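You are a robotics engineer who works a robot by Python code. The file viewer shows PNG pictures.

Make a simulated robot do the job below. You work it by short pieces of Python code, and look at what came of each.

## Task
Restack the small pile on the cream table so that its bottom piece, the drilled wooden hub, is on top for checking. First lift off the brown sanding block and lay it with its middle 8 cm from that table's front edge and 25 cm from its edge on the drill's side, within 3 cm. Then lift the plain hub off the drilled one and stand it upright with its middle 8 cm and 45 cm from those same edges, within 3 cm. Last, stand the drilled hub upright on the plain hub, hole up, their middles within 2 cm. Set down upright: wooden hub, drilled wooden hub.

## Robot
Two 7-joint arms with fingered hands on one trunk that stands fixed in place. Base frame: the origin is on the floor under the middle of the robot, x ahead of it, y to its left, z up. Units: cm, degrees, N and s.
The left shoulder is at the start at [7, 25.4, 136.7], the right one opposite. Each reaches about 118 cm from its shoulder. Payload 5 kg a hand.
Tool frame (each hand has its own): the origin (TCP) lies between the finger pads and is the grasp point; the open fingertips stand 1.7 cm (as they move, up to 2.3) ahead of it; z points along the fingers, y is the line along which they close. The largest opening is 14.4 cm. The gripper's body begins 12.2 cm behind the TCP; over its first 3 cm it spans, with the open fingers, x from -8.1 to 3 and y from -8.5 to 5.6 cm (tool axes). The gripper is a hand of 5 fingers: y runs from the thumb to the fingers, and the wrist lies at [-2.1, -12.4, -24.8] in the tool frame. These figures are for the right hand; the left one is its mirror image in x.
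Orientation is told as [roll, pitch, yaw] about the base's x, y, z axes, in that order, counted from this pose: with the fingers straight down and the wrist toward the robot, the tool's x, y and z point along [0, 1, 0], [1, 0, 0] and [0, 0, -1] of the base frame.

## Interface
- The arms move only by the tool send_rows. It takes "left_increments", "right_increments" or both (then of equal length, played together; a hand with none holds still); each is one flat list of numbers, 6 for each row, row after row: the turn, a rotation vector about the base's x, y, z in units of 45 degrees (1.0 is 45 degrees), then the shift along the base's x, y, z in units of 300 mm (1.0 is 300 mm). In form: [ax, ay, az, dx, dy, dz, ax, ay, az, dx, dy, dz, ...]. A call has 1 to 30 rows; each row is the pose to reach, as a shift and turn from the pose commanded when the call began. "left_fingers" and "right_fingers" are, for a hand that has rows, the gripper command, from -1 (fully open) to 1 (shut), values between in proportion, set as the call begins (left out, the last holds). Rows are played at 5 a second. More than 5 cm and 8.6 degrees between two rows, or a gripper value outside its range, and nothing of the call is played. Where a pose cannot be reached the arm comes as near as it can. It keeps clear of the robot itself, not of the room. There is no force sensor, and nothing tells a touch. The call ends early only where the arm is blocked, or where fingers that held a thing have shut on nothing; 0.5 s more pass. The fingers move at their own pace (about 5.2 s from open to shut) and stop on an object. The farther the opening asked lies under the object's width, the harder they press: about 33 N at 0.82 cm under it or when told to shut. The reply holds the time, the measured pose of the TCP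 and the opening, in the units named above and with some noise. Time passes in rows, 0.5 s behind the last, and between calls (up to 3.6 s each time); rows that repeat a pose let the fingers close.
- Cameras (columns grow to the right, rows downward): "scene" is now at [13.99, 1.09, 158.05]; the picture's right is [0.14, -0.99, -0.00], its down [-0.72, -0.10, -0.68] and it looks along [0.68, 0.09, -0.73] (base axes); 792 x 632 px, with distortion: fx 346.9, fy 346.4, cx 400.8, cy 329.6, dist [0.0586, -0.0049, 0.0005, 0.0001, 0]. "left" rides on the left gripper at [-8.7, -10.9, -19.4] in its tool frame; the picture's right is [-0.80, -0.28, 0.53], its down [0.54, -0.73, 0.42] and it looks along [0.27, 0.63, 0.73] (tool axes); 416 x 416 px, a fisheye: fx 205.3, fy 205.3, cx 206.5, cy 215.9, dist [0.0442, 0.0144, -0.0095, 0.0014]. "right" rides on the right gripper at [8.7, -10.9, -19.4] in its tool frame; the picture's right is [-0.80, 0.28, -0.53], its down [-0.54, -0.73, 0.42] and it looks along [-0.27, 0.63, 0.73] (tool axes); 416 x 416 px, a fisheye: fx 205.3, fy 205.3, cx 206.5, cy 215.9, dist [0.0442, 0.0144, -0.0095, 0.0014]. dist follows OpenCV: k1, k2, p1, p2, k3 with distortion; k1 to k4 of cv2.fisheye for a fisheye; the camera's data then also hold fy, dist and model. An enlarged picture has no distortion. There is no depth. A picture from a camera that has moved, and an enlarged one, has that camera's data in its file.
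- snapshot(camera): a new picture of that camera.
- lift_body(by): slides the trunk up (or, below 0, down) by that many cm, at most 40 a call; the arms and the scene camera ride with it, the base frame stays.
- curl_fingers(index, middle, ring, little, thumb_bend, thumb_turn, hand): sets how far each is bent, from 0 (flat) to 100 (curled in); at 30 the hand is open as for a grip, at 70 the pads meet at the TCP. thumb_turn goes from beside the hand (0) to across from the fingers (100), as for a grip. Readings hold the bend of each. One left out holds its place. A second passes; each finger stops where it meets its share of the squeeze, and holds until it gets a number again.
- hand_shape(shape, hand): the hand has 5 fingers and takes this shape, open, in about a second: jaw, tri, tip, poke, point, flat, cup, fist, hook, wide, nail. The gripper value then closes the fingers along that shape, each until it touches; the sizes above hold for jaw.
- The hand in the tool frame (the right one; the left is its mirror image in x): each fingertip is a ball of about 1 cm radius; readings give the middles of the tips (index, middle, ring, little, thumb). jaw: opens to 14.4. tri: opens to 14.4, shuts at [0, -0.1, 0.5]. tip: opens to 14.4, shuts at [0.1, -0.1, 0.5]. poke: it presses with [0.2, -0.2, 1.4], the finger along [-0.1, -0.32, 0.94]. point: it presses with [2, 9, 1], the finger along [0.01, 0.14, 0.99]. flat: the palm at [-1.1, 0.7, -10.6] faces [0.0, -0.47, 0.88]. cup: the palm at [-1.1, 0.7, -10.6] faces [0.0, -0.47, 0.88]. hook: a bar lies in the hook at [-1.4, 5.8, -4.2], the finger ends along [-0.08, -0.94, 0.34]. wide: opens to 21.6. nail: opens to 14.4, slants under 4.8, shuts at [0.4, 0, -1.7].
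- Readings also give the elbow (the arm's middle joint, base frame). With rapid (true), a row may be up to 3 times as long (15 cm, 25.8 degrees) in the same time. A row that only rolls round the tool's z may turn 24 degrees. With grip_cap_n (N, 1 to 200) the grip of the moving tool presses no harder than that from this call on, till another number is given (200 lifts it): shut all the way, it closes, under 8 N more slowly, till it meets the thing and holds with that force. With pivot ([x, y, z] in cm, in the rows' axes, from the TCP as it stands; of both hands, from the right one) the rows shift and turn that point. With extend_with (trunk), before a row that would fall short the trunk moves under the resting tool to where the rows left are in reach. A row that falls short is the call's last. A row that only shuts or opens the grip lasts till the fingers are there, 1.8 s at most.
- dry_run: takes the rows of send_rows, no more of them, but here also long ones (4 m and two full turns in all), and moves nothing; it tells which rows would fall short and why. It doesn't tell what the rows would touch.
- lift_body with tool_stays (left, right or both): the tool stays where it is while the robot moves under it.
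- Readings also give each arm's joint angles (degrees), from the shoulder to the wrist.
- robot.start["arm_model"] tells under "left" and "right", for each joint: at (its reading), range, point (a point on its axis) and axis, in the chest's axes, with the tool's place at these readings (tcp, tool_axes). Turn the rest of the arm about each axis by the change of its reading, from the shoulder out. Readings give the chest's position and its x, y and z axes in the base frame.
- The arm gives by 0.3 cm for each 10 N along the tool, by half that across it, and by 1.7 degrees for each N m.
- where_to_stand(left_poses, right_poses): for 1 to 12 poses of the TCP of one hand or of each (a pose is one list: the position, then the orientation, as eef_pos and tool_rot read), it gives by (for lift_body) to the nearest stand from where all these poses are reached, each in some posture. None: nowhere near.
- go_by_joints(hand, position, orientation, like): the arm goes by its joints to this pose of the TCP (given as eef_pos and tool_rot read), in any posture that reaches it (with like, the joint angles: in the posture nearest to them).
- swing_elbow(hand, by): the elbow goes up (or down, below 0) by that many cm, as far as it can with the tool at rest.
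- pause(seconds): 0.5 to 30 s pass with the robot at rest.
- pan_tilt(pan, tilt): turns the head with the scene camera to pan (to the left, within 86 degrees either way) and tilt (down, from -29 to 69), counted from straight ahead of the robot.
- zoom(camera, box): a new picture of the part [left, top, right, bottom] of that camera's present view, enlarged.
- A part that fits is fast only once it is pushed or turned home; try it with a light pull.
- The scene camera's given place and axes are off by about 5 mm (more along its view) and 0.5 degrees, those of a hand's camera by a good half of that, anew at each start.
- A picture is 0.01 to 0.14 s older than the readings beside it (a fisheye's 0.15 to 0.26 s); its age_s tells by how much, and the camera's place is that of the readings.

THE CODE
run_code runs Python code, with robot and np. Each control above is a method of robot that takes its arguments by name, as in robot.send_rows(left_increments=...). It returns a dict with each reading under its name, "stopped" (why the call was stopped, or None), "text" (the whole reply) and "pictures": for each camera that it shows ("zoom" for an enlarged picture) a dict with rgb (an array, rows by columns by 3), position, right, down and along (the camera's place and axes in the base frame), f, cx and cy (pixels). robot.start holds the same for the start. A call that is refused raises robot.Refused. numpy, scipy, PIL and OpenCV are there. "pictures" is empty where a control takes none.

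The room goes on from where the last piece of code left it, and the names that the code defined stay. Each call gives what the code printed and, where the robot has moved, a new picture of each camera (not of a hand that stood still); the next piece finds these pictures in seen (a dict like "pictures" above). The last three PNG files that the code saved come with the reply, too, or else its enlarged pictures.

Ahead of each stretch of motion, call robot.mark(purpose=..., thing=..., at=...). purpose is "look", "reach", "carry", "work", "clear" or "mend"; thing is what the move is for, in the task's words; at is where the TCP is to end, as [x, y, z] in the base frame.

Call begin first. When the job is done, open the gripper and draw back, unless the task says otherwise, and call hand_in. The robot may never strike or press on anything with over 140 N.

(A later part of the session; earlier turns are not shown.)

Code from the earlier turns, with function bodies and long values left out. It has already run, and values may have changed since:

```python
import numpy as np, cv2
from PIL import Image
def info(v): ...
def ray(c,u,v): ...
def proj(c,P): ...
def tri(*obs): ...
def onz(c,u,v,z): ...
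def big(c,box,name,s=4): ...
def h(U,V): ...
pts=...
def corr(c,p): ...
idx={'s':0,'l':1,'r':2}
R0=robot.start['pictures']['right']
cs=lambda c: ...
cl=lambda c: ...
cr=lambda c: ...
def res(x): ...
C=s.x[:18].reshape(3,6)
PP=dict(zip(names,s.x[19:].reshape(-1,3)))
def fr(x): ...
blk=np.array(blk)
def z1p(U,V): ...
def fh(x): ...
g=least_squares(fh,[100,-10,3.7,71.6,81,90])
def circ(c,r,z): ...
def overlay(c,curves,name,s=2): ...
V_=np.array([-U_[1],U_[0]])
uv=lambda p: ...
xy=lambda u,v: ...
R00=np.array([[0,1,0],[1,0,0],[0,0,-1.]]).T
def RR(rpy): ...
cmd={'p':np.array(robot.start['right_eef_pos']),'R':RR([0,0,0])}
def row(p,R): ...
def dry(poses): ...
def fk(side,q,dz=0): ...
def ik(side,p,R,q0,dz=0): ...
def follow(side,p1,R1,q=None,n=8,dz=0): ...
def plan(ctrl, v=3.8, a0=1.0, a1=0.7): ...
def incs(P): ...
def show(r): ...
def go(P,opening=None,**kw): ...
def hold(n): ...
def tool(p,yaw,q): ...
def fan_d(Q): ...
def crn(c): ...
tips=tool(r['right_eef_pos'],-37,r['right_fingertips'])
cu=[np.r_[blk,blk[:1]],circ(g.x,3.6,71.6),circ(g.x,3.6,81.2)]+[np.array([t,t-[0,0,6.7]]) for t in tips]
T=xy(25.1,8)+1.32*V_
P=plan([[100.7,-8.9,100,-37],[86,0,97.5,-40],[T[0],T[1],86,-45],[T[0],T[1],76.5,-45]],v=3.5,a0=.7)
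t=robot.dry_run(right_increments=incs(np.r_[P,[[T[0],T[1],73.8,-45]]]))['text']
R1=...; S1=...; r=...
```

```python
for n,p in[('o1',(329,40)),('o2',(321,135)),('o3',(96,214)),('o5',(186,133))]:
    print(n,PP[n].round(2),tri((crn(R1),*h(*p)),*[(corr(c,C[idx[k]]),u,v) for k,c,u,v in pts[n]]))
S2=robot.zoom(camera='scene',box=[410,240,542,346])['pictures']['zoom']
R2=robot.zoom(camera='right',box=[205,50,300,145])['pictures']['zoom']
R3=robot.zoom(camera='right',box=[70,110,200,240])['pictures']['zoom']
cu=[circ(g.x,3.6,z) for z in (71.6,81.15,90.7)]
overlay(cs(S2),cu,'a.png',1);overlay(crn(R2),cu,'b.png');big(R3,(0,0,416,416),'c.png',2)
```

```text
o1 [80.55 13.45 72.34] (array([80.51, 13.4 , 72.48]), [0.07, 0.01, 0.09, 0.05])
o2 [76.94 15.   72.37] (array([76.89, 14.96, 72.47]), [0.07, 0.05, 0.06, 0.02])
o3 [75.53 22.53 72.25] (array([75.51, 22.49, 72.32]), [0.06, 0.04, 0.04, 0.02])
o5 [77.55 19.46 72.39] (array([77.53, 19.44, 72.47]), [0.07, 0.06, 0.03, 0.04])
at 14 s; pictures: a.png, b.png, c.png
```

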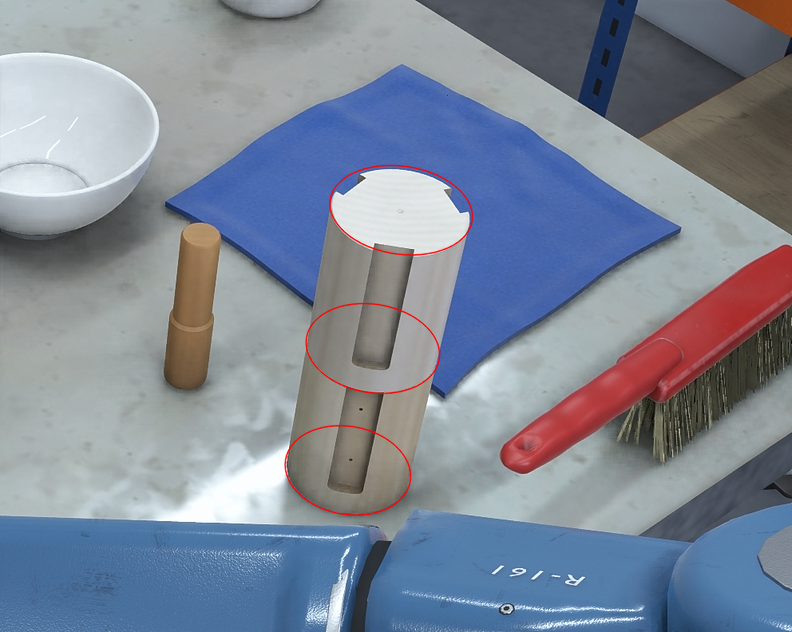

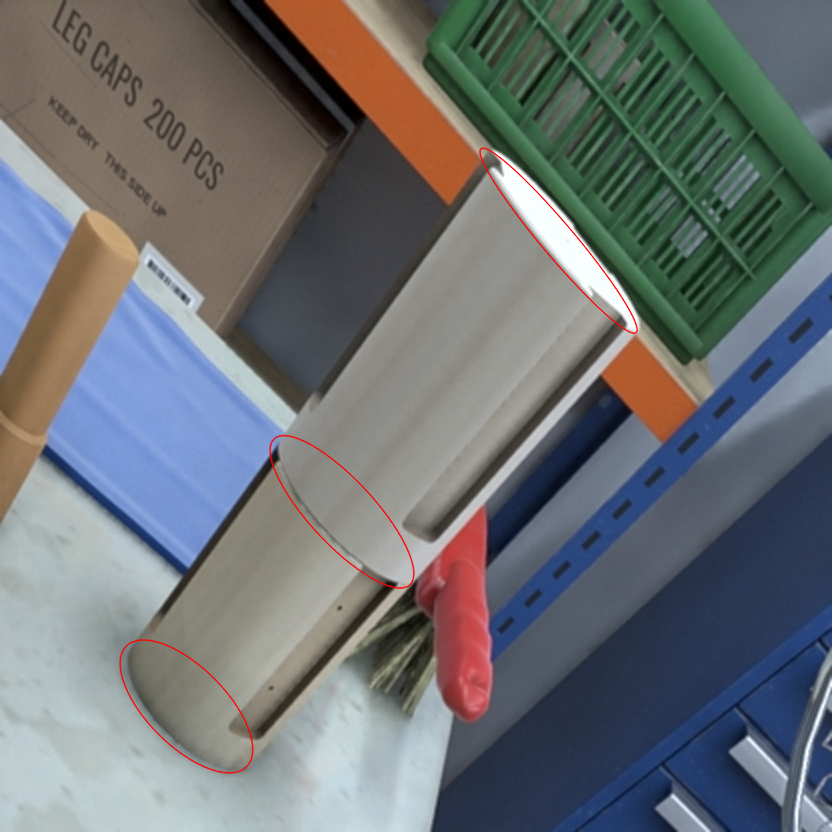

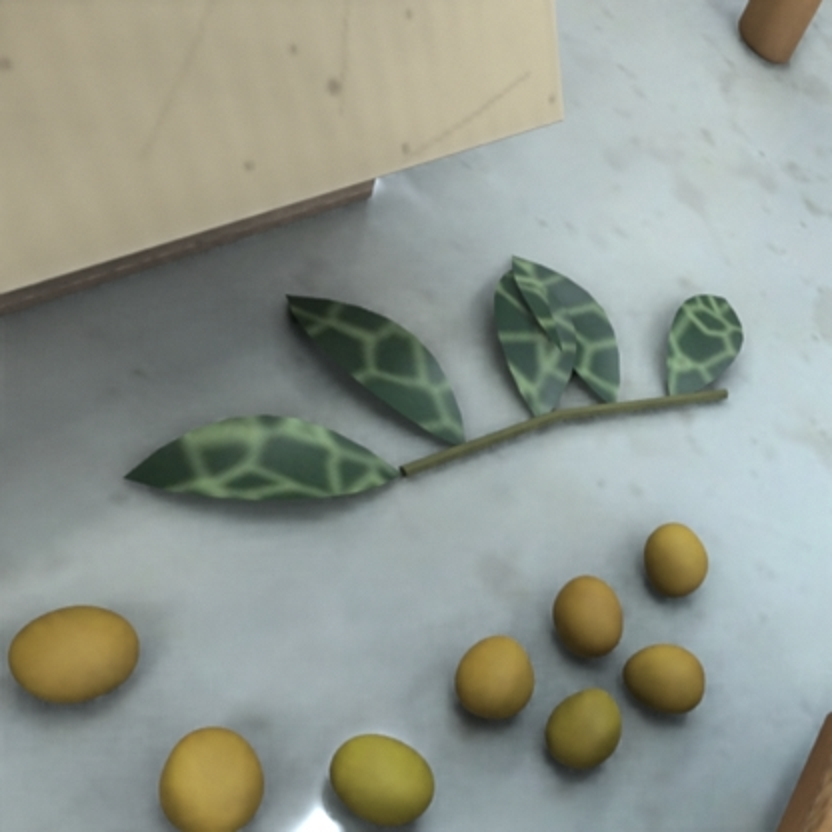

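```python
cen=onz(cs(S2),400.5,211,90.7);print(cen)
for p in[(373,250),(413,254),(334,191),(356,174),(453,187),(469,213)]:
    q=onz(cs(S2),*p,90.7)-cen;print(np.degrees(np.arctan2(q[1],q[0])).round(0),np.hypot(q[0],q[1]).round(2))
def totool(rr,Q): return (np.array(Q)-rr['right_eef_pos'])@(RR(rr['right_tool_rot']).as_matrix()@R00)
def ontoolx(rr,c,u,v,x):
    o,d=ray(c,u,v);a=totool(rr,o);b=totool(rr,o+d)-a;return (a+b*(x-a[0])/b[0]).round(2)
print('thumb knuckles',ontoolx(r,crn(R1),*h(397,532),1.2),ontoolx(r,crn(R1),*h(511,476),1.4),'index',ontoolx(r,crn(R1),*h(513,86),2),ontoolx(r,crn(R1),*h(573,27),2.1))
r=go(plan([[T[0],T[1],73.75,-45]],a0=.6,a1=.4))
robot.mark(purpose='clear',thing='brown sanding block',at=[float(T[0]),float(T[1]),73.9])
r=go(hold(1),opening=12.8)
R1=robot.zoom(camera='right',box=[110,185,280,355])['pictures']['zoom']
S1=robot.zoom(camera='scene',box=[320,315,460,430])['pictures']['zoom']
big(R1,(0,0,416,416),'a.png',2);Image.fromarray(S1['rgb']).save('b.png')
```

```text
[99.6139217  -9.92720004 90.7       ]
157.0 3.57
-170.0 3.38
71.0 3.58
40.0 3.56
-49.0 3.57
-85.0 3.47
thumb knuckles [ 1.2  -6.74 -2.64] [ 1.4  -6.16 -6.86] index [ 2.    6.59 -1.79] [ 2.1   6.88 -4.88]
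{'stopped': None, 'time': 14.9, 'right_eef_pos': [69.43, 14.44, 74.09], 'right_tool_rot': [0.0, 0.0, -45.2], 'right_grip_width': 10.76, 'right_fingertips': [[0.84, 6.56, 0.63], [-1.62, 6.41, 0.57], [-3.93, 6.41, 0.03], [-6.05, 6.14, -1.75], [0.1, -6.25, 0.48]], 'right_joint angles': [61.5, -5.2, -101.4, 66.5, -144.2, 93.9, -52.3], 'right_elbow': [47.56, -17.49, 114.02], 'chest position': [0.76, 0.43, 136.71], 'left_eef_pos': [75.51, 34.96, 118.88], 'left_elbow': [35.97, 56.0, 116.48]}
{'stopped': None, 'time': 16.4, 'right_eef_pos': [69.34, 14.41, 73.87], 'right_tool_rot': [0.0, 0.0, -45.2], 'right_grip_width': 12.95, 'right_fingertips': [[0.76, 7.36, 0.6], [-1.59, 7.38, 0.55], [-3.93, 7.5, 0.11], [-6.19, 7.44, -2.36], [-0.01, -7.47, 0.38]], 'right_joint angles': [61.4, -5.2, -101.5, 66.5, -144.3, 93.8, -52.2], 'right_elbow': [47.25, -17.63, 114.07], 'chest position': [0.83, 0.29, 136.84], 'left_eef_pos': [75.55, 34.98, 118.84], 'left_elbow': [35.97, 56.0, 116.48]}
at 16 s; pictures: scene, right, a.png, b.png
```

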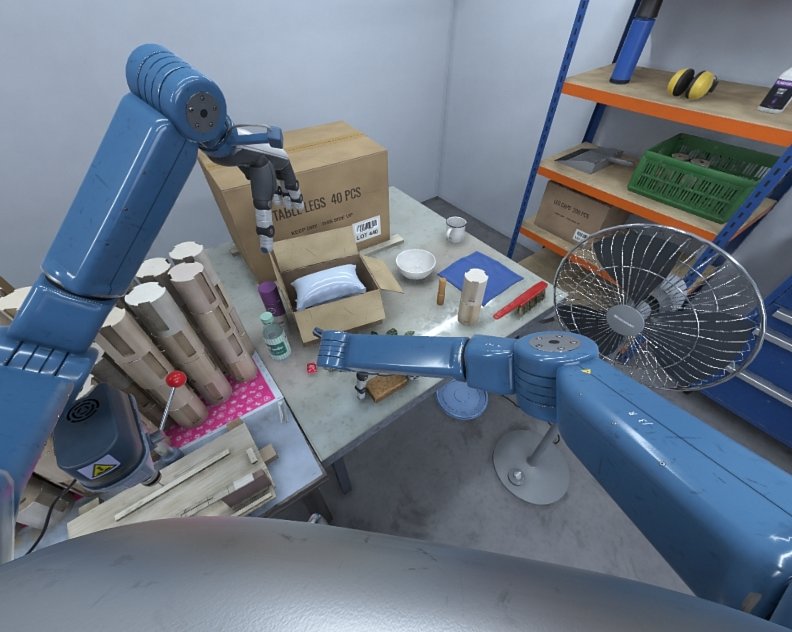

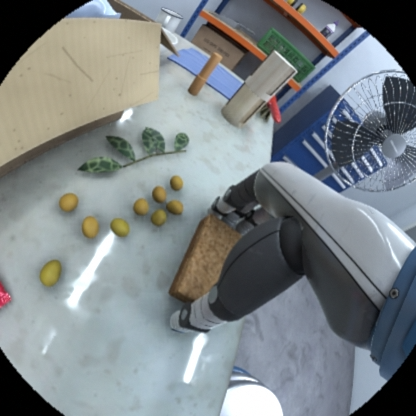

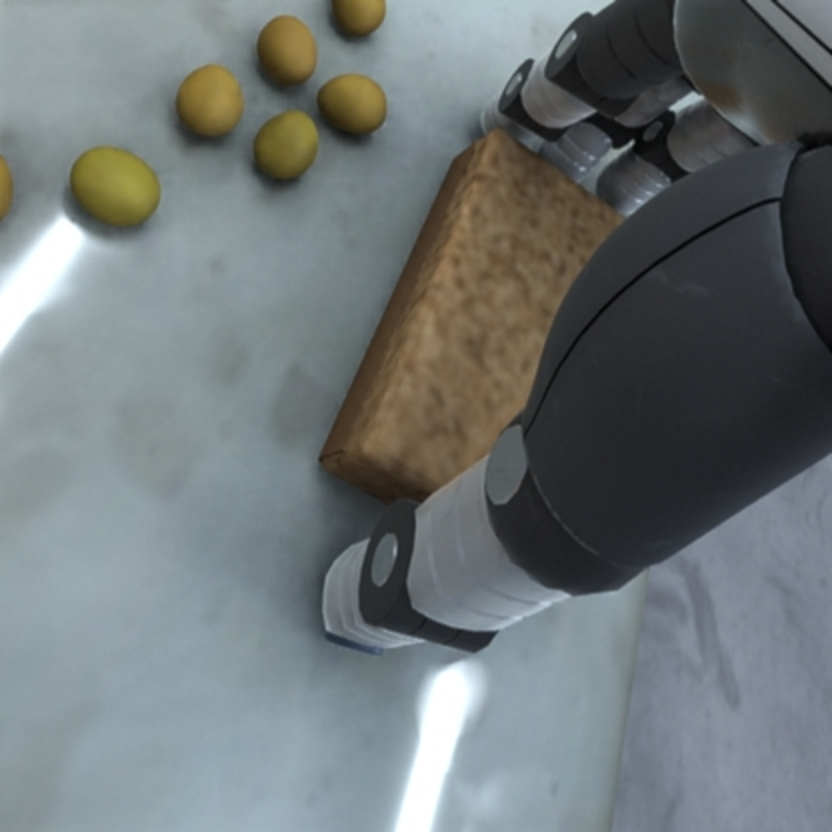

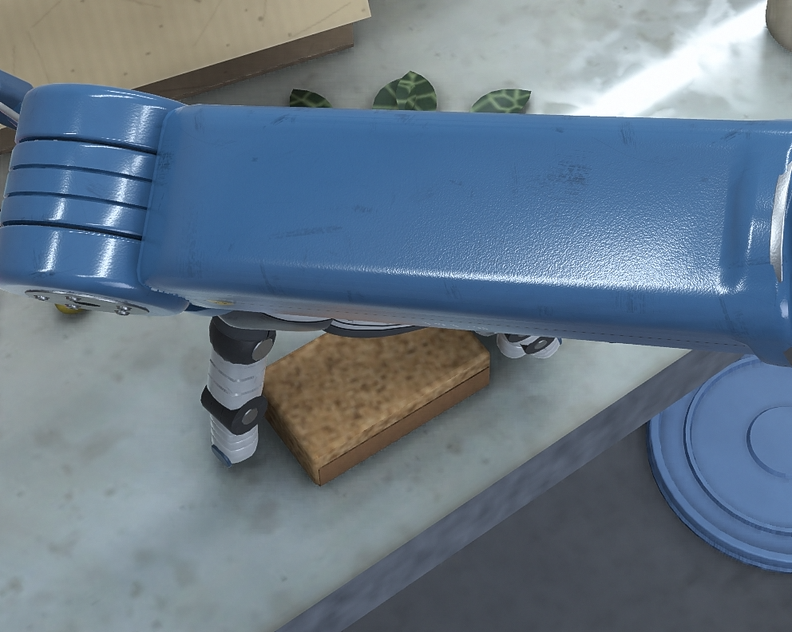

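```python
HG=[99.92,-9.56]
P=plan([[T[0],T[1],85,-45],[84,3,100,-35],[HG[0],HG[1],101.5,-26],[HG[0],HG[1],94.5,-26]])
print(P.round(1))
t=robot.dry_run(right_increments=incs(np.r_[P,[[*HG,91,-26],[*HG,88.5,-26],[*HG,84,-26],[*HG,79,-26]]]))['text'];print(t)
if t.startswith('every'):
    robot.mark(purpose='reach',thing='plain wooden hub',at=[*HG,88.7])
    r=go(P)
    R1=robot.zoom(camera='right',box=[110,185,280,355])['pictures']['zoom']
    S1=robot.zoom(camera='scene',box=[410,215,550,330])['pictures']['zoom']
    S3=robot.zoom(camera='scene',box=[305,340,465,470])['pictures']['zoom']
    tips=tool(r['right_eef_pos'],-26,r['right_fingertips'])
    cu=[circ([99.7,-9.92],3.55,z) for z in (71.65,81.15,90.65)]+[np.array([t,t-[0,0,6]]) for t in tips]
    overlay(crn(R1),cu,'a.png');overlay(cs(S1),cu,'b.png',1)
    rect=np.array([[*xy(25+a,8+b),74.3] for a,b in[(-5.5,-3.2),(5.5,-3.2),(5.5,3.2),(-5.5,3.2),(-5.5,-3.2)]])
    overlay(cs(S3),[rect],'c.png',1)
```

```text
[[ 69.4  14.4  74.3 -45. ]
 [ 69.5  14.4  75.8 -45. ]
 [ 69.7  14.2  78.2 -44.8]
 [ 70.4  13.7  81.5 -44.3]
 [ 71.6  12.7  84.9 -43.5]
 [ 73.1  11.5  87.9 -42.4]
 [ 75.1  10.   90.7 -41.1]
 [ 77.3   8.3  93.1 -39.6]
 [ 79.6   6.4  95.2 -38. ]
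 [ 82.1   4.4  97.1 -36.4]
 [ 84.8   2.4  98.6 -34.7]
 [ 87.5   0.2  99.8 -33.1]
 [ 90.4  -2.  100.5 -31.4]
 [ 93.2  -4.3 100.8 -29.8]
 [ 96.   -6.5 100.5 -28.2]
 [ 98.2  -8.2  99.3 -27. ]
 [ 99.4  -9.2  97.5 -26.3]
 [ 99.8  -9.5  95.9 -26.1]
 [ 99.9  -9.6  94.9 -26. ]
 [ 99.9  -9.6  94.5 -26. ]]
every row is in reach
right fingertips at the last pose, as now bent (base frame): [[106.8, -12.1, 78.6], [105.8, -14.2, 78.6], [104.9, -16.4, 79.1], [103.8, -18.3, 81.6], [93.1, -6.3, 78.8]]
{'stopped': None, 'time': 21.5, 'right_eef_pos': [99.79, -9.5, 94.62], 'right_tool_rot': [-0.1, -0.2, -26.1], 'right_grip_width': 12.87, 'right_fingertips': [[0.76, 7.36, 0.6], [-1.59, 7.38, 0.55], [-3.93, 7.5, 0.11], [-6.19, 7.44, -2.36], [-0.01, -7.47, 0.38]], 'right_joint angles': [80.6, 11.7, -95.5, 52.4, -130.3, 67.2, -100.9], 'right_elbow': [52.85, -31.46, 128.65], 'chest position': [0.9, 0.21, 136.74], 'left_eef_pos': [75.56, 34.97, 118.83], 'left_elbow': [35.56, 56.35, 116.54]}
at 21 s; pictures: scene, right, a.png, b.png, c.png
```

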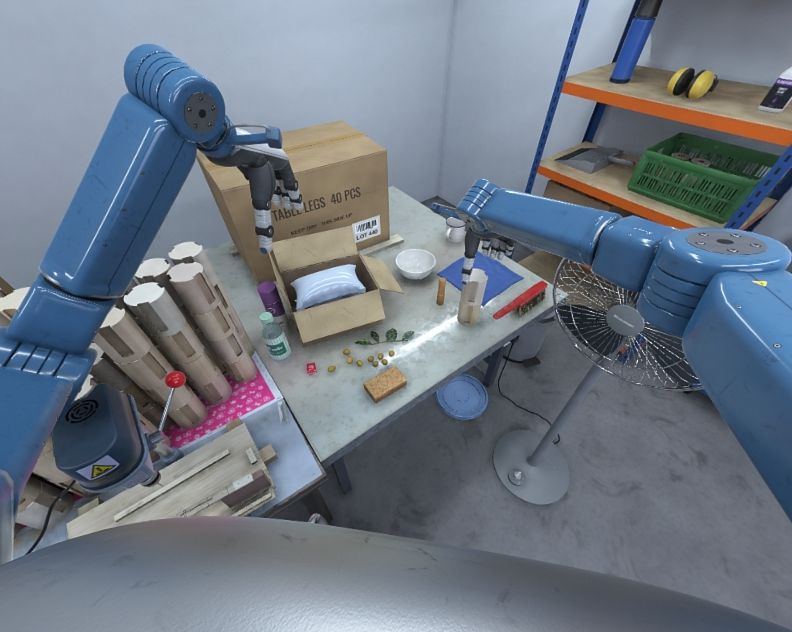

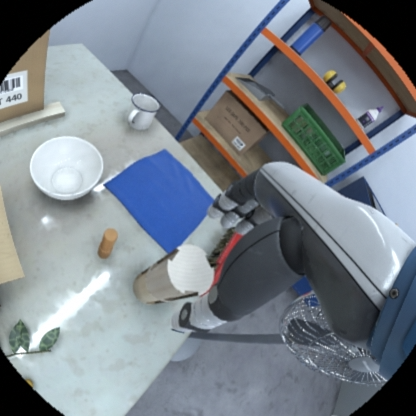

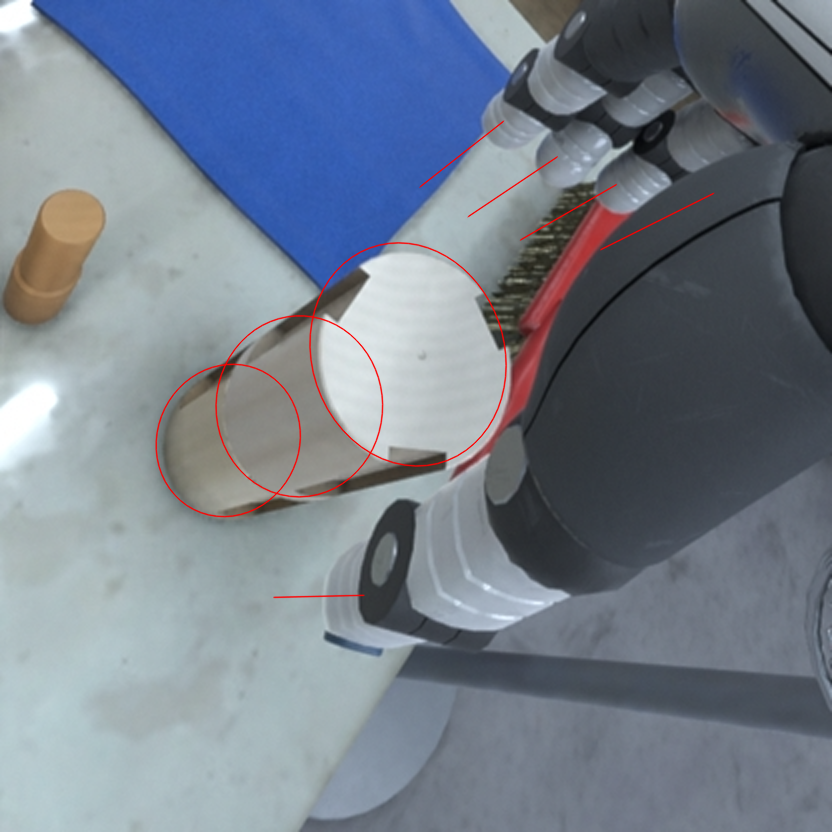

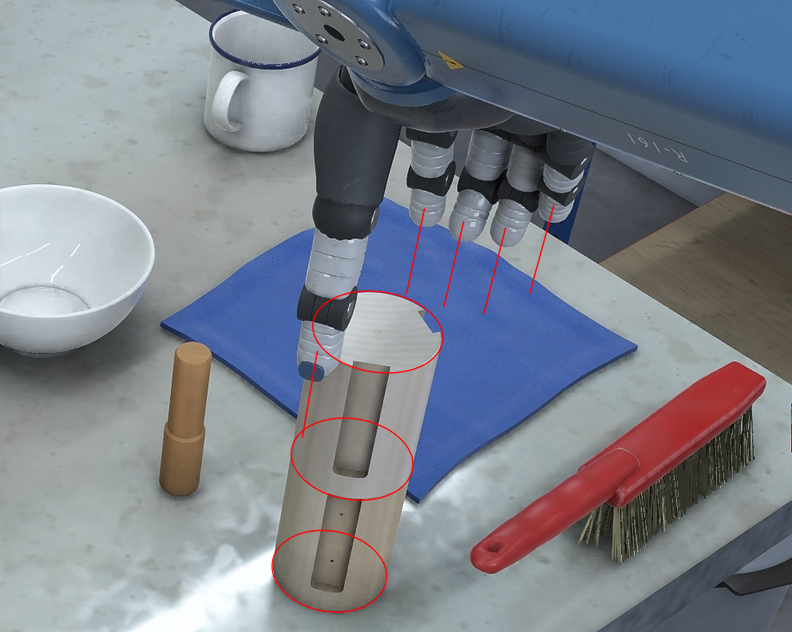

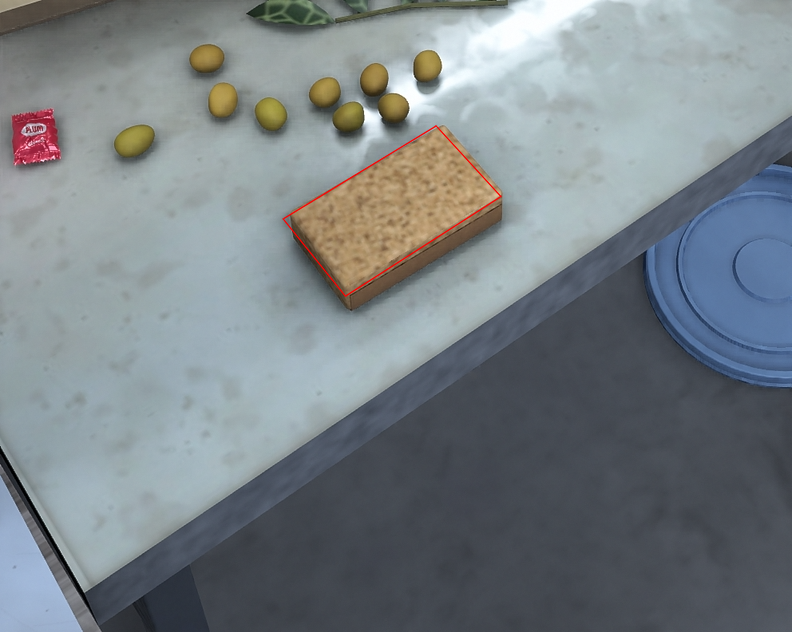

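```python
c2=onz(crn(R1),*h(422,355),90.65);print(c2,tri((crn(R1),*h(422,355)),(cs(S2),400.5,211)))
HC=(c2[:2]+np.array([99.65,-9.92]))/2
HG=list(HC+0.37*np.array([np.sin(np.radians(26)),np.cos(np.radians(26))])+[.06,0]);print(HC,HG)
r=go(plan([[*HG,88.55,-26]],a0=.7,a1=.5),opening=9.0)
r=go(hold(2),opening=6.0,grip_cap_n=20)
R1=robot.zoom(camera='right',box=[110,185,280,355])['pictures']['zoom']
S1=robot.zoom(camera='scene',box=[410,225,550,340])['pictures']['zoom']
cu=[circ(HC,3.55,z) for z in (71.65,81.15,90.65)]
overlay(crn(R1),cu,'a.png');overlay(cs(S1),cu,'b.png',1)
```

```text
[ 99.47100185 -10.19908805  90.65      ] (array([99.37, -9.95, 90.95]), [0.07, 0.07])
[ 99.56050092 -10.05954403] [np.float64(99.78269824698921), np.float64(-9.726990228943949)]
{'stopped': None, 'time': 23.3, 'right_eef_pos': [99.73, -9.87, 88.66], 'right_tool_rot': [-0.1, -0.1, -26.0], 'right_grip_width': 9.07, 'right_fingertips': [[0.83, 5.56, 0.68], [-1.55, 5.46, 0.69], [-3.88, 5.57, 0.14], [-6.03, 5.9, -1.68], [-0.03, -5.56, 0.5]], 'right_joint angles': [77.0, 9.9, -97.0, 47.8, -131.7, 62.8, -100.3], 'right_elbow': [52.38, -29.99, 125.88], 'chest position': [0.9, 0.2, 136.74], 'left_eef_pos': [75.55, 34.97, 118.84], 'left_elbow': [35.56, 56.35, 116.54]}
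{'stopped': None, 'time': 25.0, 'right_eef_pos': [99.74, -9.88, 88.67], 'right_tool_rot': [-0.1, -0.2, -26.0], 'right_grip_width': 6.16, 'right_fingertips': [[0.86, 4.09, 0.57], [-1.6, 4.05, 0.46], [-3.86, 3.51, 0.0], [-6.11, 3.77, -1.75], [0.04, -4.28, 0.44]], 'right_joint angles': [77.0, 9.9, -97.0, 47.9, -131.8, 62.8, -100.1], 'right_elbow': [52.38, -29.99, 125.88], 'chest position': [0.91, 0.21, 136.74], 'left_eef_pos': [75.56, 34.97, 118.83], 'left_elbow': [35.56, 56.35, 116.54]}
at 25 s; pictures: scene, right, a.png, b.png
```

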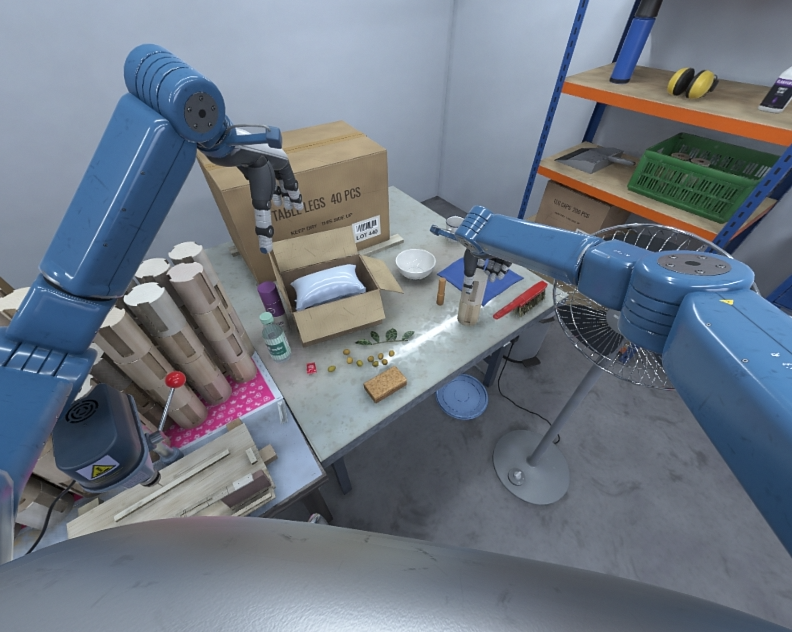

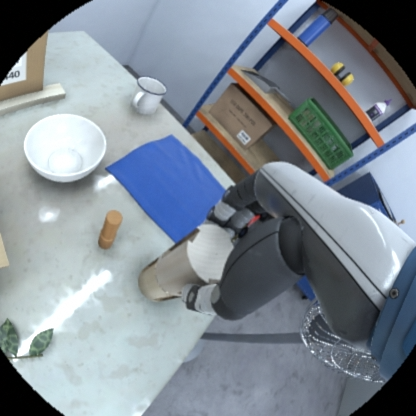

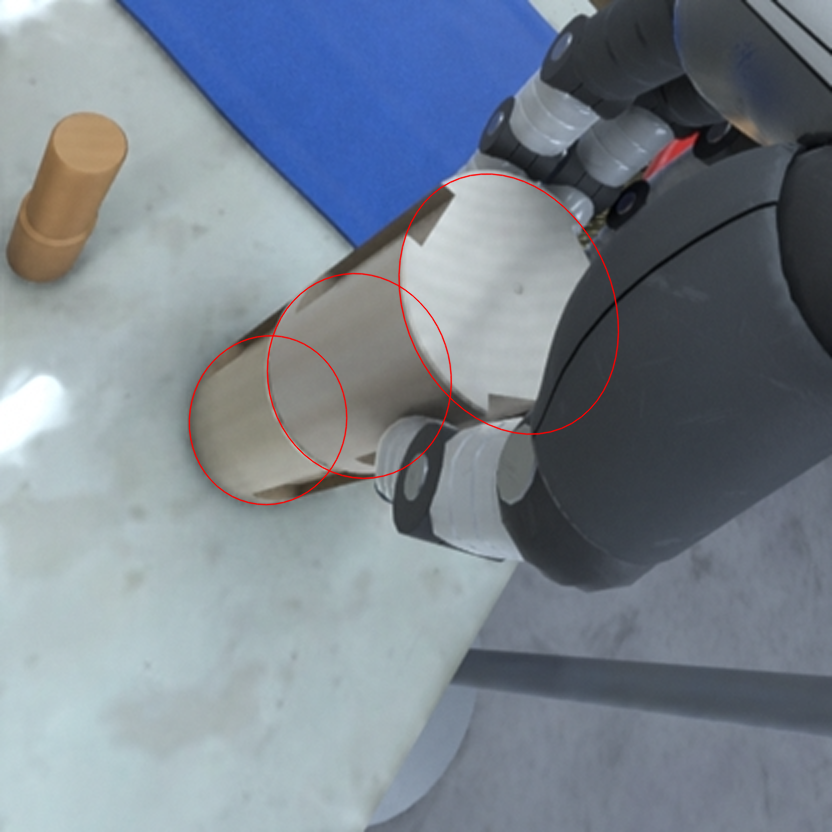

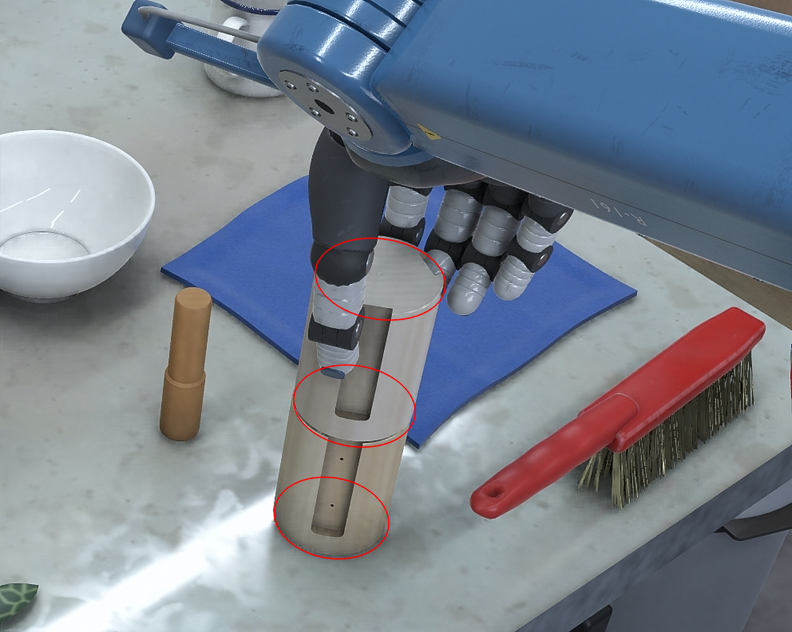

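```python
Rg=R1;rg_=r
T2=xy(45.1,8)+[.15,.3]
P=plan([[*HG,93.5,-26],[*T2,92.5,-26],[*T2,81,-26]],v=3,a0=.6,a1=.6)
print(P.round(1))
t=robot.dry_run(right_increments=incs(np.r_[P,[[*T2,78.8,-26]]]))['text'];print(t)
if t.startswith('every'):
    robot.mark(purpose='carry',thing='plain wooden hub',at=[float(T2[0]),float(T2[1]),79.1])
    r=go(P)
    R1=robot.zoom(camera='right',box=[110,185,280,355])['pictures']['zoom']
    S1=robot.zoom(camera='scene',box=[380,270,520,385])['pictures']['zoom']
    L1=robot.zoom(camera='left',box=[320,120,416,240])['pictures']['zoom']
    cc=tool(r['right_eef_pos'],-26,[-.3,0,0])
    cu=[circ(cc,3.5,cc[2]+z) for z in (2,-7.5)]+[circ(HC,3.5,z) for z in (71.65,81.15)]
    overlay(crn(R1),cu,'a.png');overlay(cs(S1),cu,'b.png',1);overlay(cl(L1),cu,'c.png')
```

```text
[[ 99.8  -9.7  88.9 -26. ]
 [ 99.6  -9.6  89.8 -26. ]
 [ 99.   -9.3  91.  -26. ]
 [ 97.6  -8.5  92.2 -26. ]
 [ 95.3  -7.3  92.9 -26. ]
 [ 92.8  -5.9  93.  -26. ]
 [ 90.2  -4.4  92.9 -26. ]
 [ 87.7  -3.1  92.1 -26. ]
 [ 85.6  -1.9  90.6 -26. ]
 [ 84.1  -1.   88.2 -26. ]
 [ 83.3  -0.6  85.8 -26. ]
 [ 82.9  -0.4  83.7 -26. ]
 [ 82.8  -0.4  82.3 -26. ]
 [ 82.8  -0.3  81.3 -26. ]
 [ 82.8  -0.3  81.  -26. ]]
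every row is in reach
right fingertips at the last pose, as now bent (base frame): [[86.8, -1.3, 78.4], [85.6, -3.5, 78.5], [84.1, -5.4, 78.9], [83.4, -7.5, 80.7], [78.8, 1.5, 78.6]]
{'stopped': None, 'time': 28.4, 'right_eef_pos': [82.53, -0.42, 81.13], 'right_tool_rot': [-0.3, 0.3, -26.0], 'right_grip_width': 6.2, 'right_fingertips': [[0.81, 4.01, 0.61], [-1.6, 4.05, 0.46], [-3.86, 3.51, 0.0], [-6.11, 3.77, -1.75], [0.04, -4.46, 0.44]], 'right_joint angles': [72.0, 13.3, -101.9, 75.9, -142.2, 76.4, -76.0], 'right_elbow': [50.66, -32.97, 121.94], 'chest position': [0.86, 0.23, 136.69], 'left_eef_pos': [75.56, 34.98, 118.83], 'left_elbow': [35.74, 56.34, 116.51]}
at 28 s; pictures: scene, right, a.png, b.png, c.png
```

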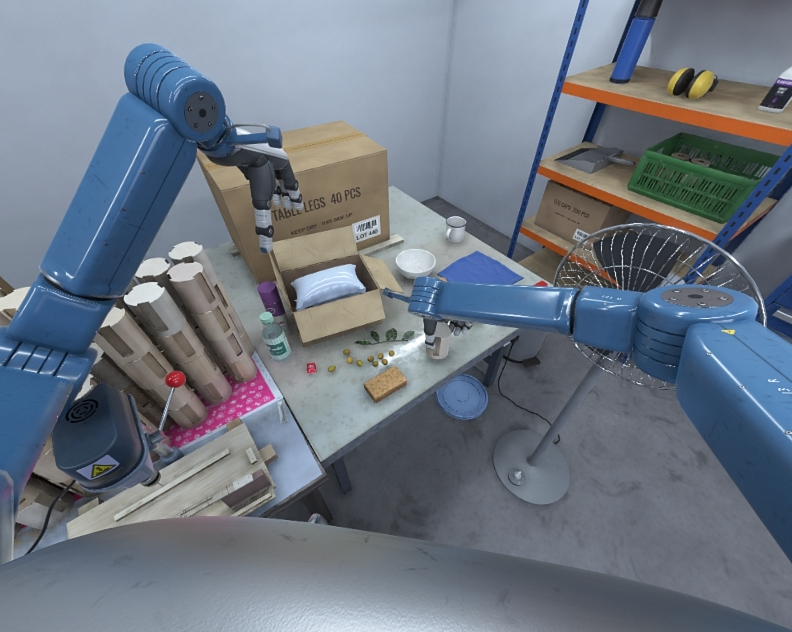

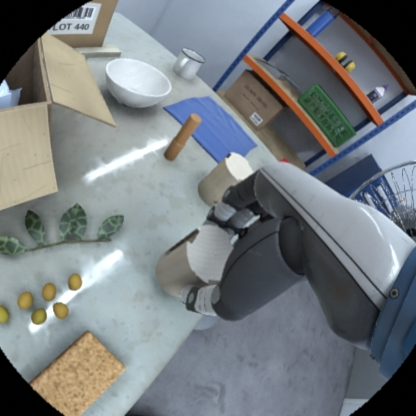

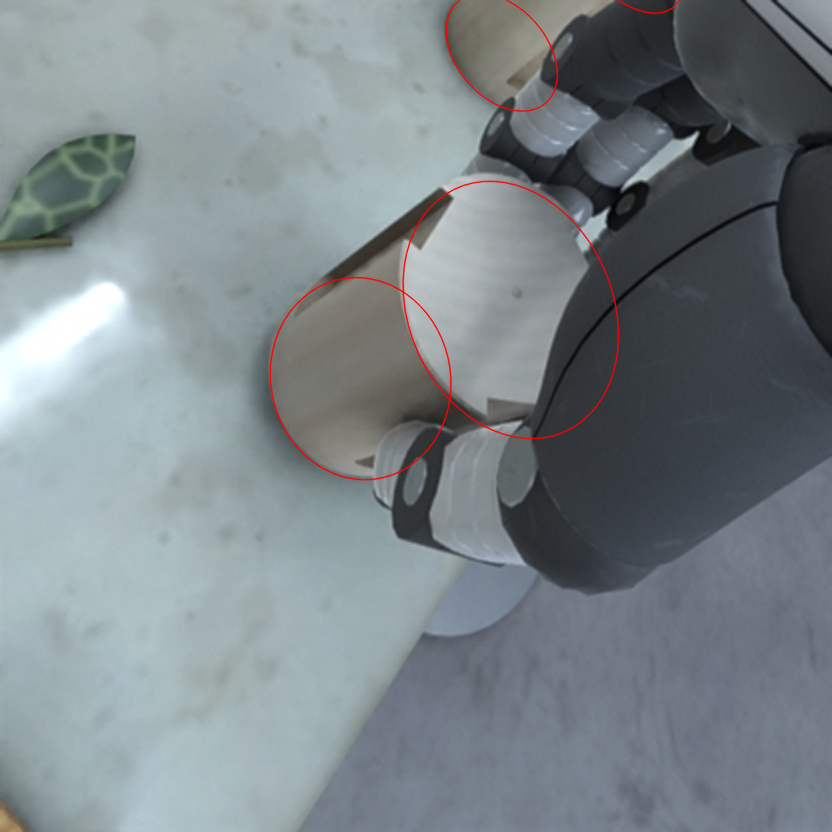

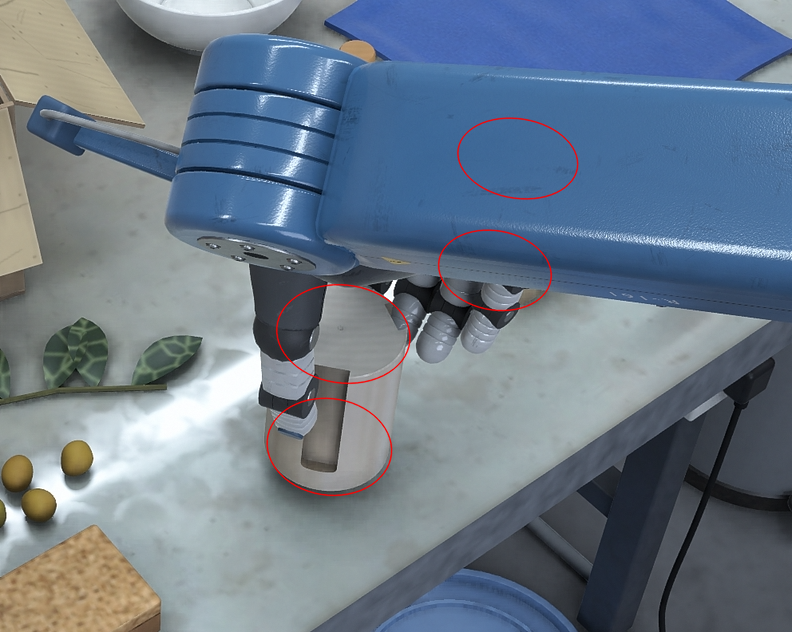

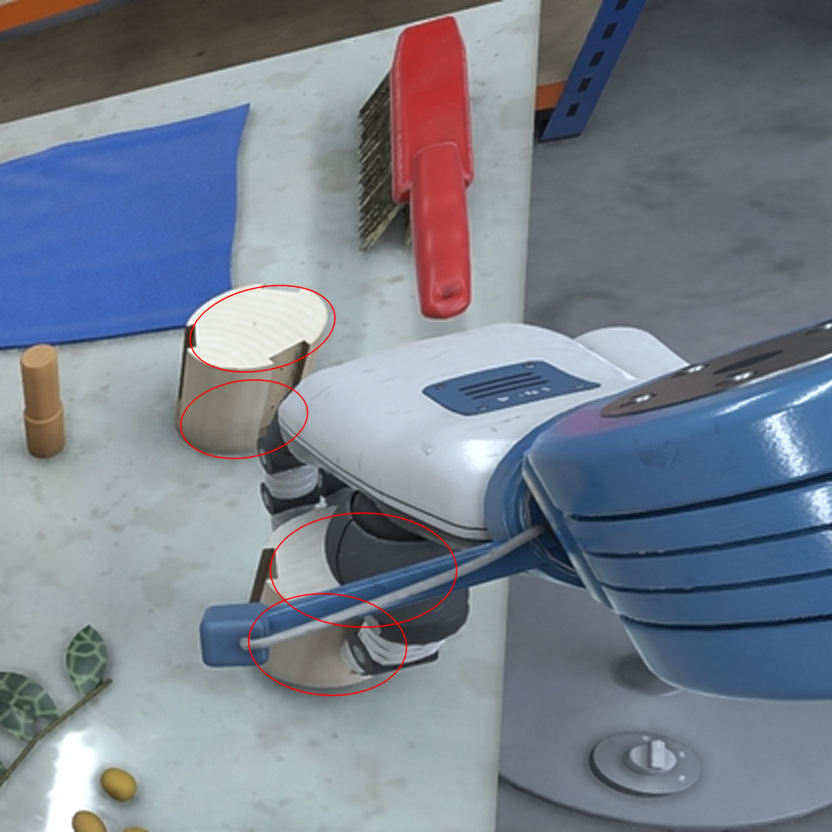

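```python
r=go(plan([[T2[0]+.1,T2[1],78.9,-26]],a0=.5,a1=.3))
robot.mark(purpose='clear',thing='plain wooden hub',at=[float(T2[0]),float(T2[1]),79.1])
r=go(hold(1),opening=9.8)
R1=robot.zoom(camera='right',box=[110,140,300,330])['pictures']['zoom']
S1=robot.zoom(camera='scene',box=[380,270,520,385])['pictures']['zoom']
L1=robot.zoom(camera='left',box=[325,125,395,195])['pictures']['zoom']
cu=[circ(xy(45,8),3.5,z) for z in (71.65,81.15)]
overlay(crn(R1),cu,'a.png');overlay(cs(S1),cu,'b.png',1);big(L1,(70,100,270,300),'c.png',4)
```

```text
{'stopped': None, 'time': 29.6, 'right_eef_pos': [82.76, -0.58, 79.25], 'right_tool_rot': [0.0, -0.2, -26.0], 'right_grip_width': 6.19, 'right_fingertips': [[0.81, 4.01, 0.61], [-1.6, 4.05, 0.46], [-3.86, 3.51, 0.0], [-6.11, 3.77, -1.75], [0.04, -4.46, 0.44]], 'right_joint angles': [70.7, 12.7, -102.7, 73.9, -143.4, 74.7, -75.4], 'right_elbow': [50.76, -32.41, 120.73], 'chest position': [0.85, 0.24, 136.69], 'left_eef_pos': [75.56, 34.97, 118.85], 'left_elbow': [35.74, 56.34, 116.51]}
{'stopped': None, 'time': 31.1, 'right_eef_pos': [82.73, -0.41, 79.04], 'right_tool_rot': [0.0, -0.2, -26.0], 'right_grip_width': 9.9, 'right_fingertips': [[0.9, 5.89, 0.54], [-1.66, 5.92, 0.49], [-3.91, 6.0, 0.11], [-6.06, 5.98, -1.68], [-0.08, -6.13, 0.45]], 'right_joint angles': [70.7, 12.6, -102.7, 73.9, -143.5, 74.6, -75.3], 'right_elbow': [50.5, -32.35, 120.64], 'chest position': [0.92, 0.19, 136.71], 'left_eef_pos': [75.55, 34.98, 118.84], 'left_elbow': [35.74, 56.34, 116.51]}
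at 31 s; pictures: scene, right, a.png, b.png, c.png
```

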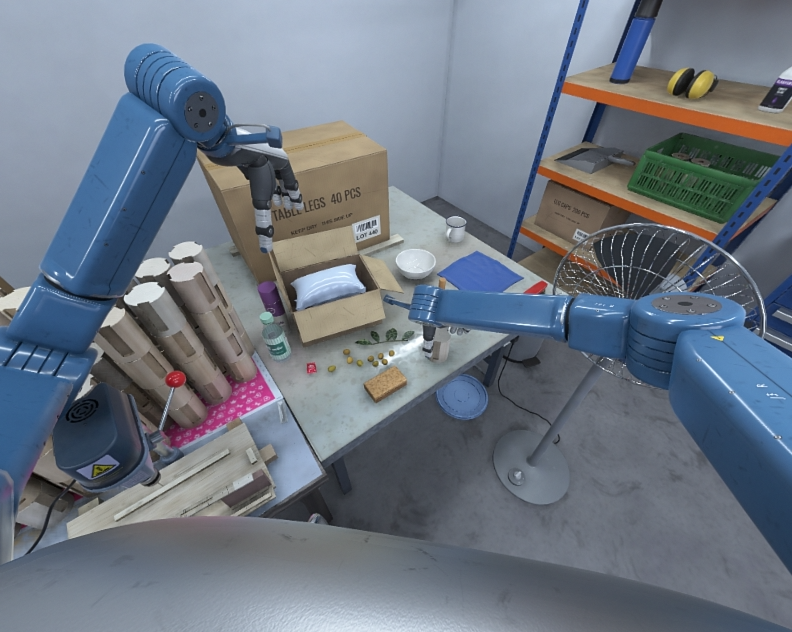

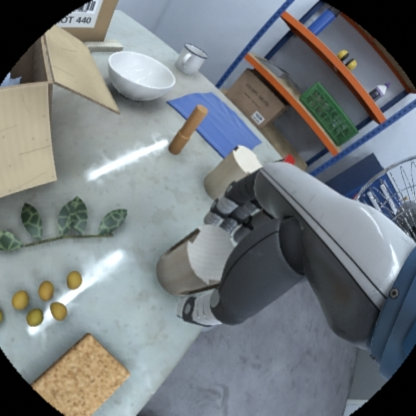

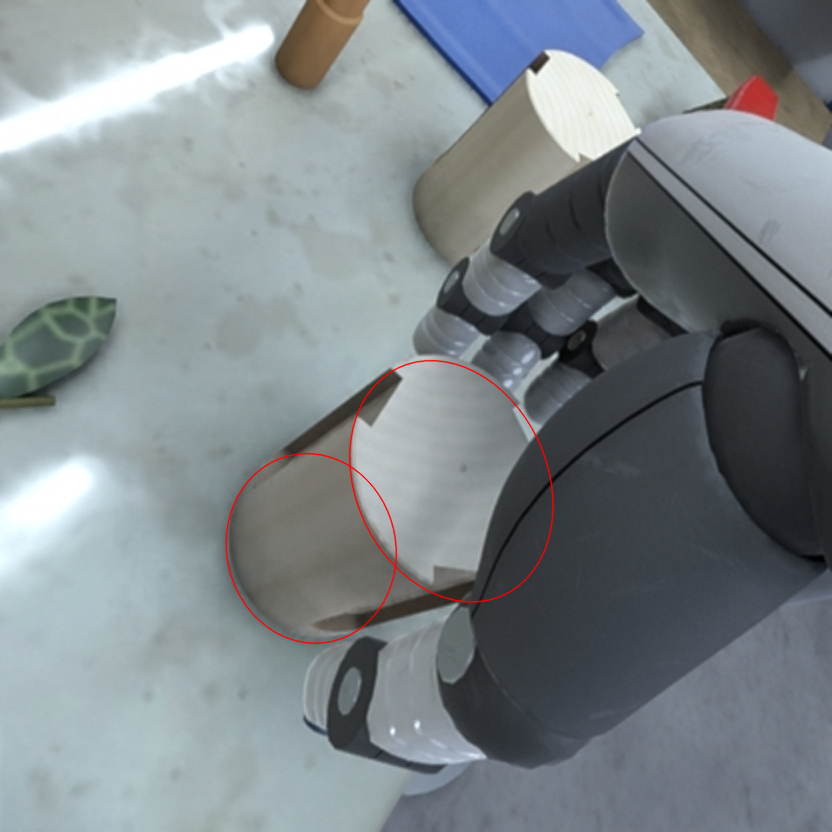

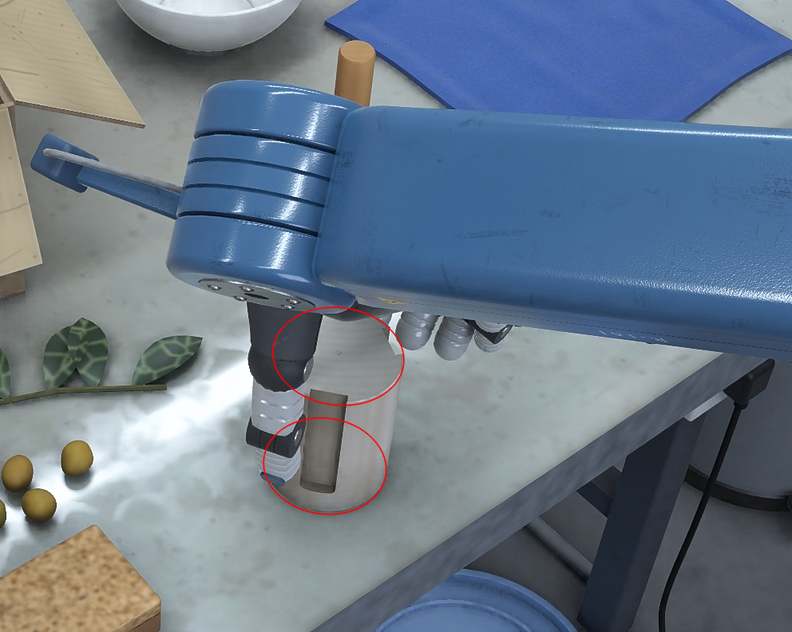

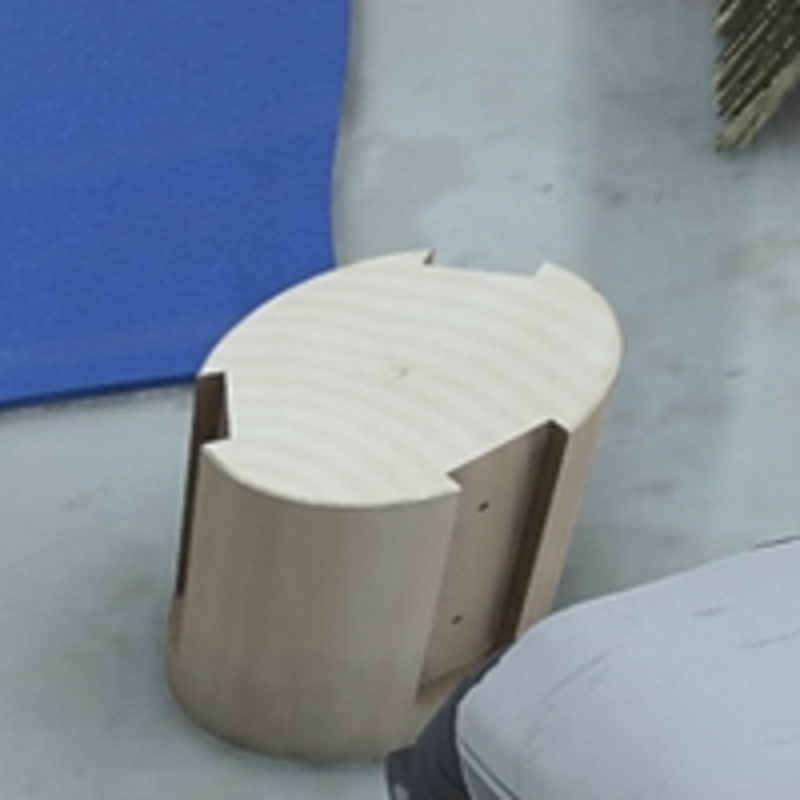

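```python
PL=tri((crn(R1),*h(463,467)),(cs(S1),338.5,353));print('plain top',PL,uv(PL[0]))
Lp=lambda U,V:(70+(U+.5)/4-.5,100+(V+.5)/4-.5)
cen=onz(cl(L1),*Lp(402,373),81.2);print(cen)
for p in[(432,249),(546,262),(568,432),(460,489),(204,443),(199,373)]:
    q=onz(cl(L1),*Lp(*p),81.2)-cen;print(np.degrees(np.arctan2(q[1],q[0])).round(0),np.hypot(q[0],q[1]).round(2))
HD=[HG[0]+.03,HG[1]+.12]
P=plan([[cmd['p'][0],cmd['p'][1],87.5,-26],[91.3,-5,88.5,-26],[*HD,87.5,-26],[*HD,79.05,-26]],v=3,a0=.8,a1=.45)
print(P.round(1))
t=robot.dry_run(right_increments=incs(P))['text'];print(t)
if t.startswith('every') and np.linalg.norm(cen[:2]-HC)<.6:
    robot.mark(purpose='reach',thing='drilled wooden hub',at=[float(HD[0]),float(HD[1]),79.2])
    r=go(P)
    R1=robot.zoom(camera='right',box=[110,185,280,355])['pictures']['zoom']
    S1=robot.zoom(camera='scene',box=[400,250,550,372])['pictures']['zoom']
    cc=tool(r['right_eef_pos'],-26,[-.3,0,0])
    cu=[circ(cc,3.5,cc[2]+z) for z in (2,-7.5)]
    overlay(crn(R1),cu,'a.png');overlay(cs(S1),cu+[circ(xy(45,8),3.5,z) for z in (71.65,81.15)],'b.png',1)
```

```text
plain top (array([82.67, -0.63, 81.26]), [0.06, 0.06]) [45.11  8.03]
[ 99.95230411 -10.04100934  81.2       ]
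-48.0 3.43
-83.0 3.39
-171.0 3.43
156.0 3.51
70.0 3.52
36.0 3.56
[[ 82.9  -0.3  79.4 -26. ]
 [ 82.9  -0.4  80.6 -26. ]
 [ 83.1  -0.5  82.6 -26. ]
 [ 83.8  -0.9  85.2 -26. ]
 [ 85.5  -1.8  87.4 -26. ]
 [ 88.   -3.2  88.1 -26. ]
 [ 90.6  -4.6  88.2 -26. ]
 [ 93.2  -6.   88.2 -26. ]
 [ 95.7  -7.4  88.  -26. ]
 [ 98.   -8.6  86.7 -26. ]
 [ 99.1  -9.2  84.7 -26. ]
 [ 99.6  -9.5  82.7 -26. ]
 [ 99.7  -9.6  81.2 -26. ]
 [ 99.8  -9.6  80.  -26. ]
 [ 99.8  -9.6  79.3 -26. ]
 [ 99.8  -9.6  79.  -26. ]]
every row is in reach
right fingertips at the last pose, as now bent (base frame): [[105.4, -11.4, 78.6], [104.3, -13.6, 78.7], [103.4, -15.8, 79.1], [102.5, -17.6, 80.9], [94.2, -7.0, 78.8]]
{'stopped': None, 'time': 35.5, 'right_eef_pos': [99.67, -9.76, 79.11], 'right_tool_rot': [0.0, -0.3, -26.0], 'right_grip_width': 9.94, 'right_fingertips': [[0.9, 5.89, 0.54], [-1.66, 5.92, 0.49], [-3.91, 6.0, 0.11], [-6.02, 6.06, -1.81], [-0.08, -6.13, 0.45]], 'right_joint angles': [70.4, 3.5, -98.5, 33.8, -133.1, 53.8, -101.6], 'right_elbow': [51.01, -24.96, 120.47], 'chest position': [0.86, 0.18, 136.87], 'left_eef_pos': [75.55, 34.97, 118.84], 'left_elbow': [35.45, 56.59, 116.22]}
at 35 s; pictures: scene, right, a.png, b.png
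```

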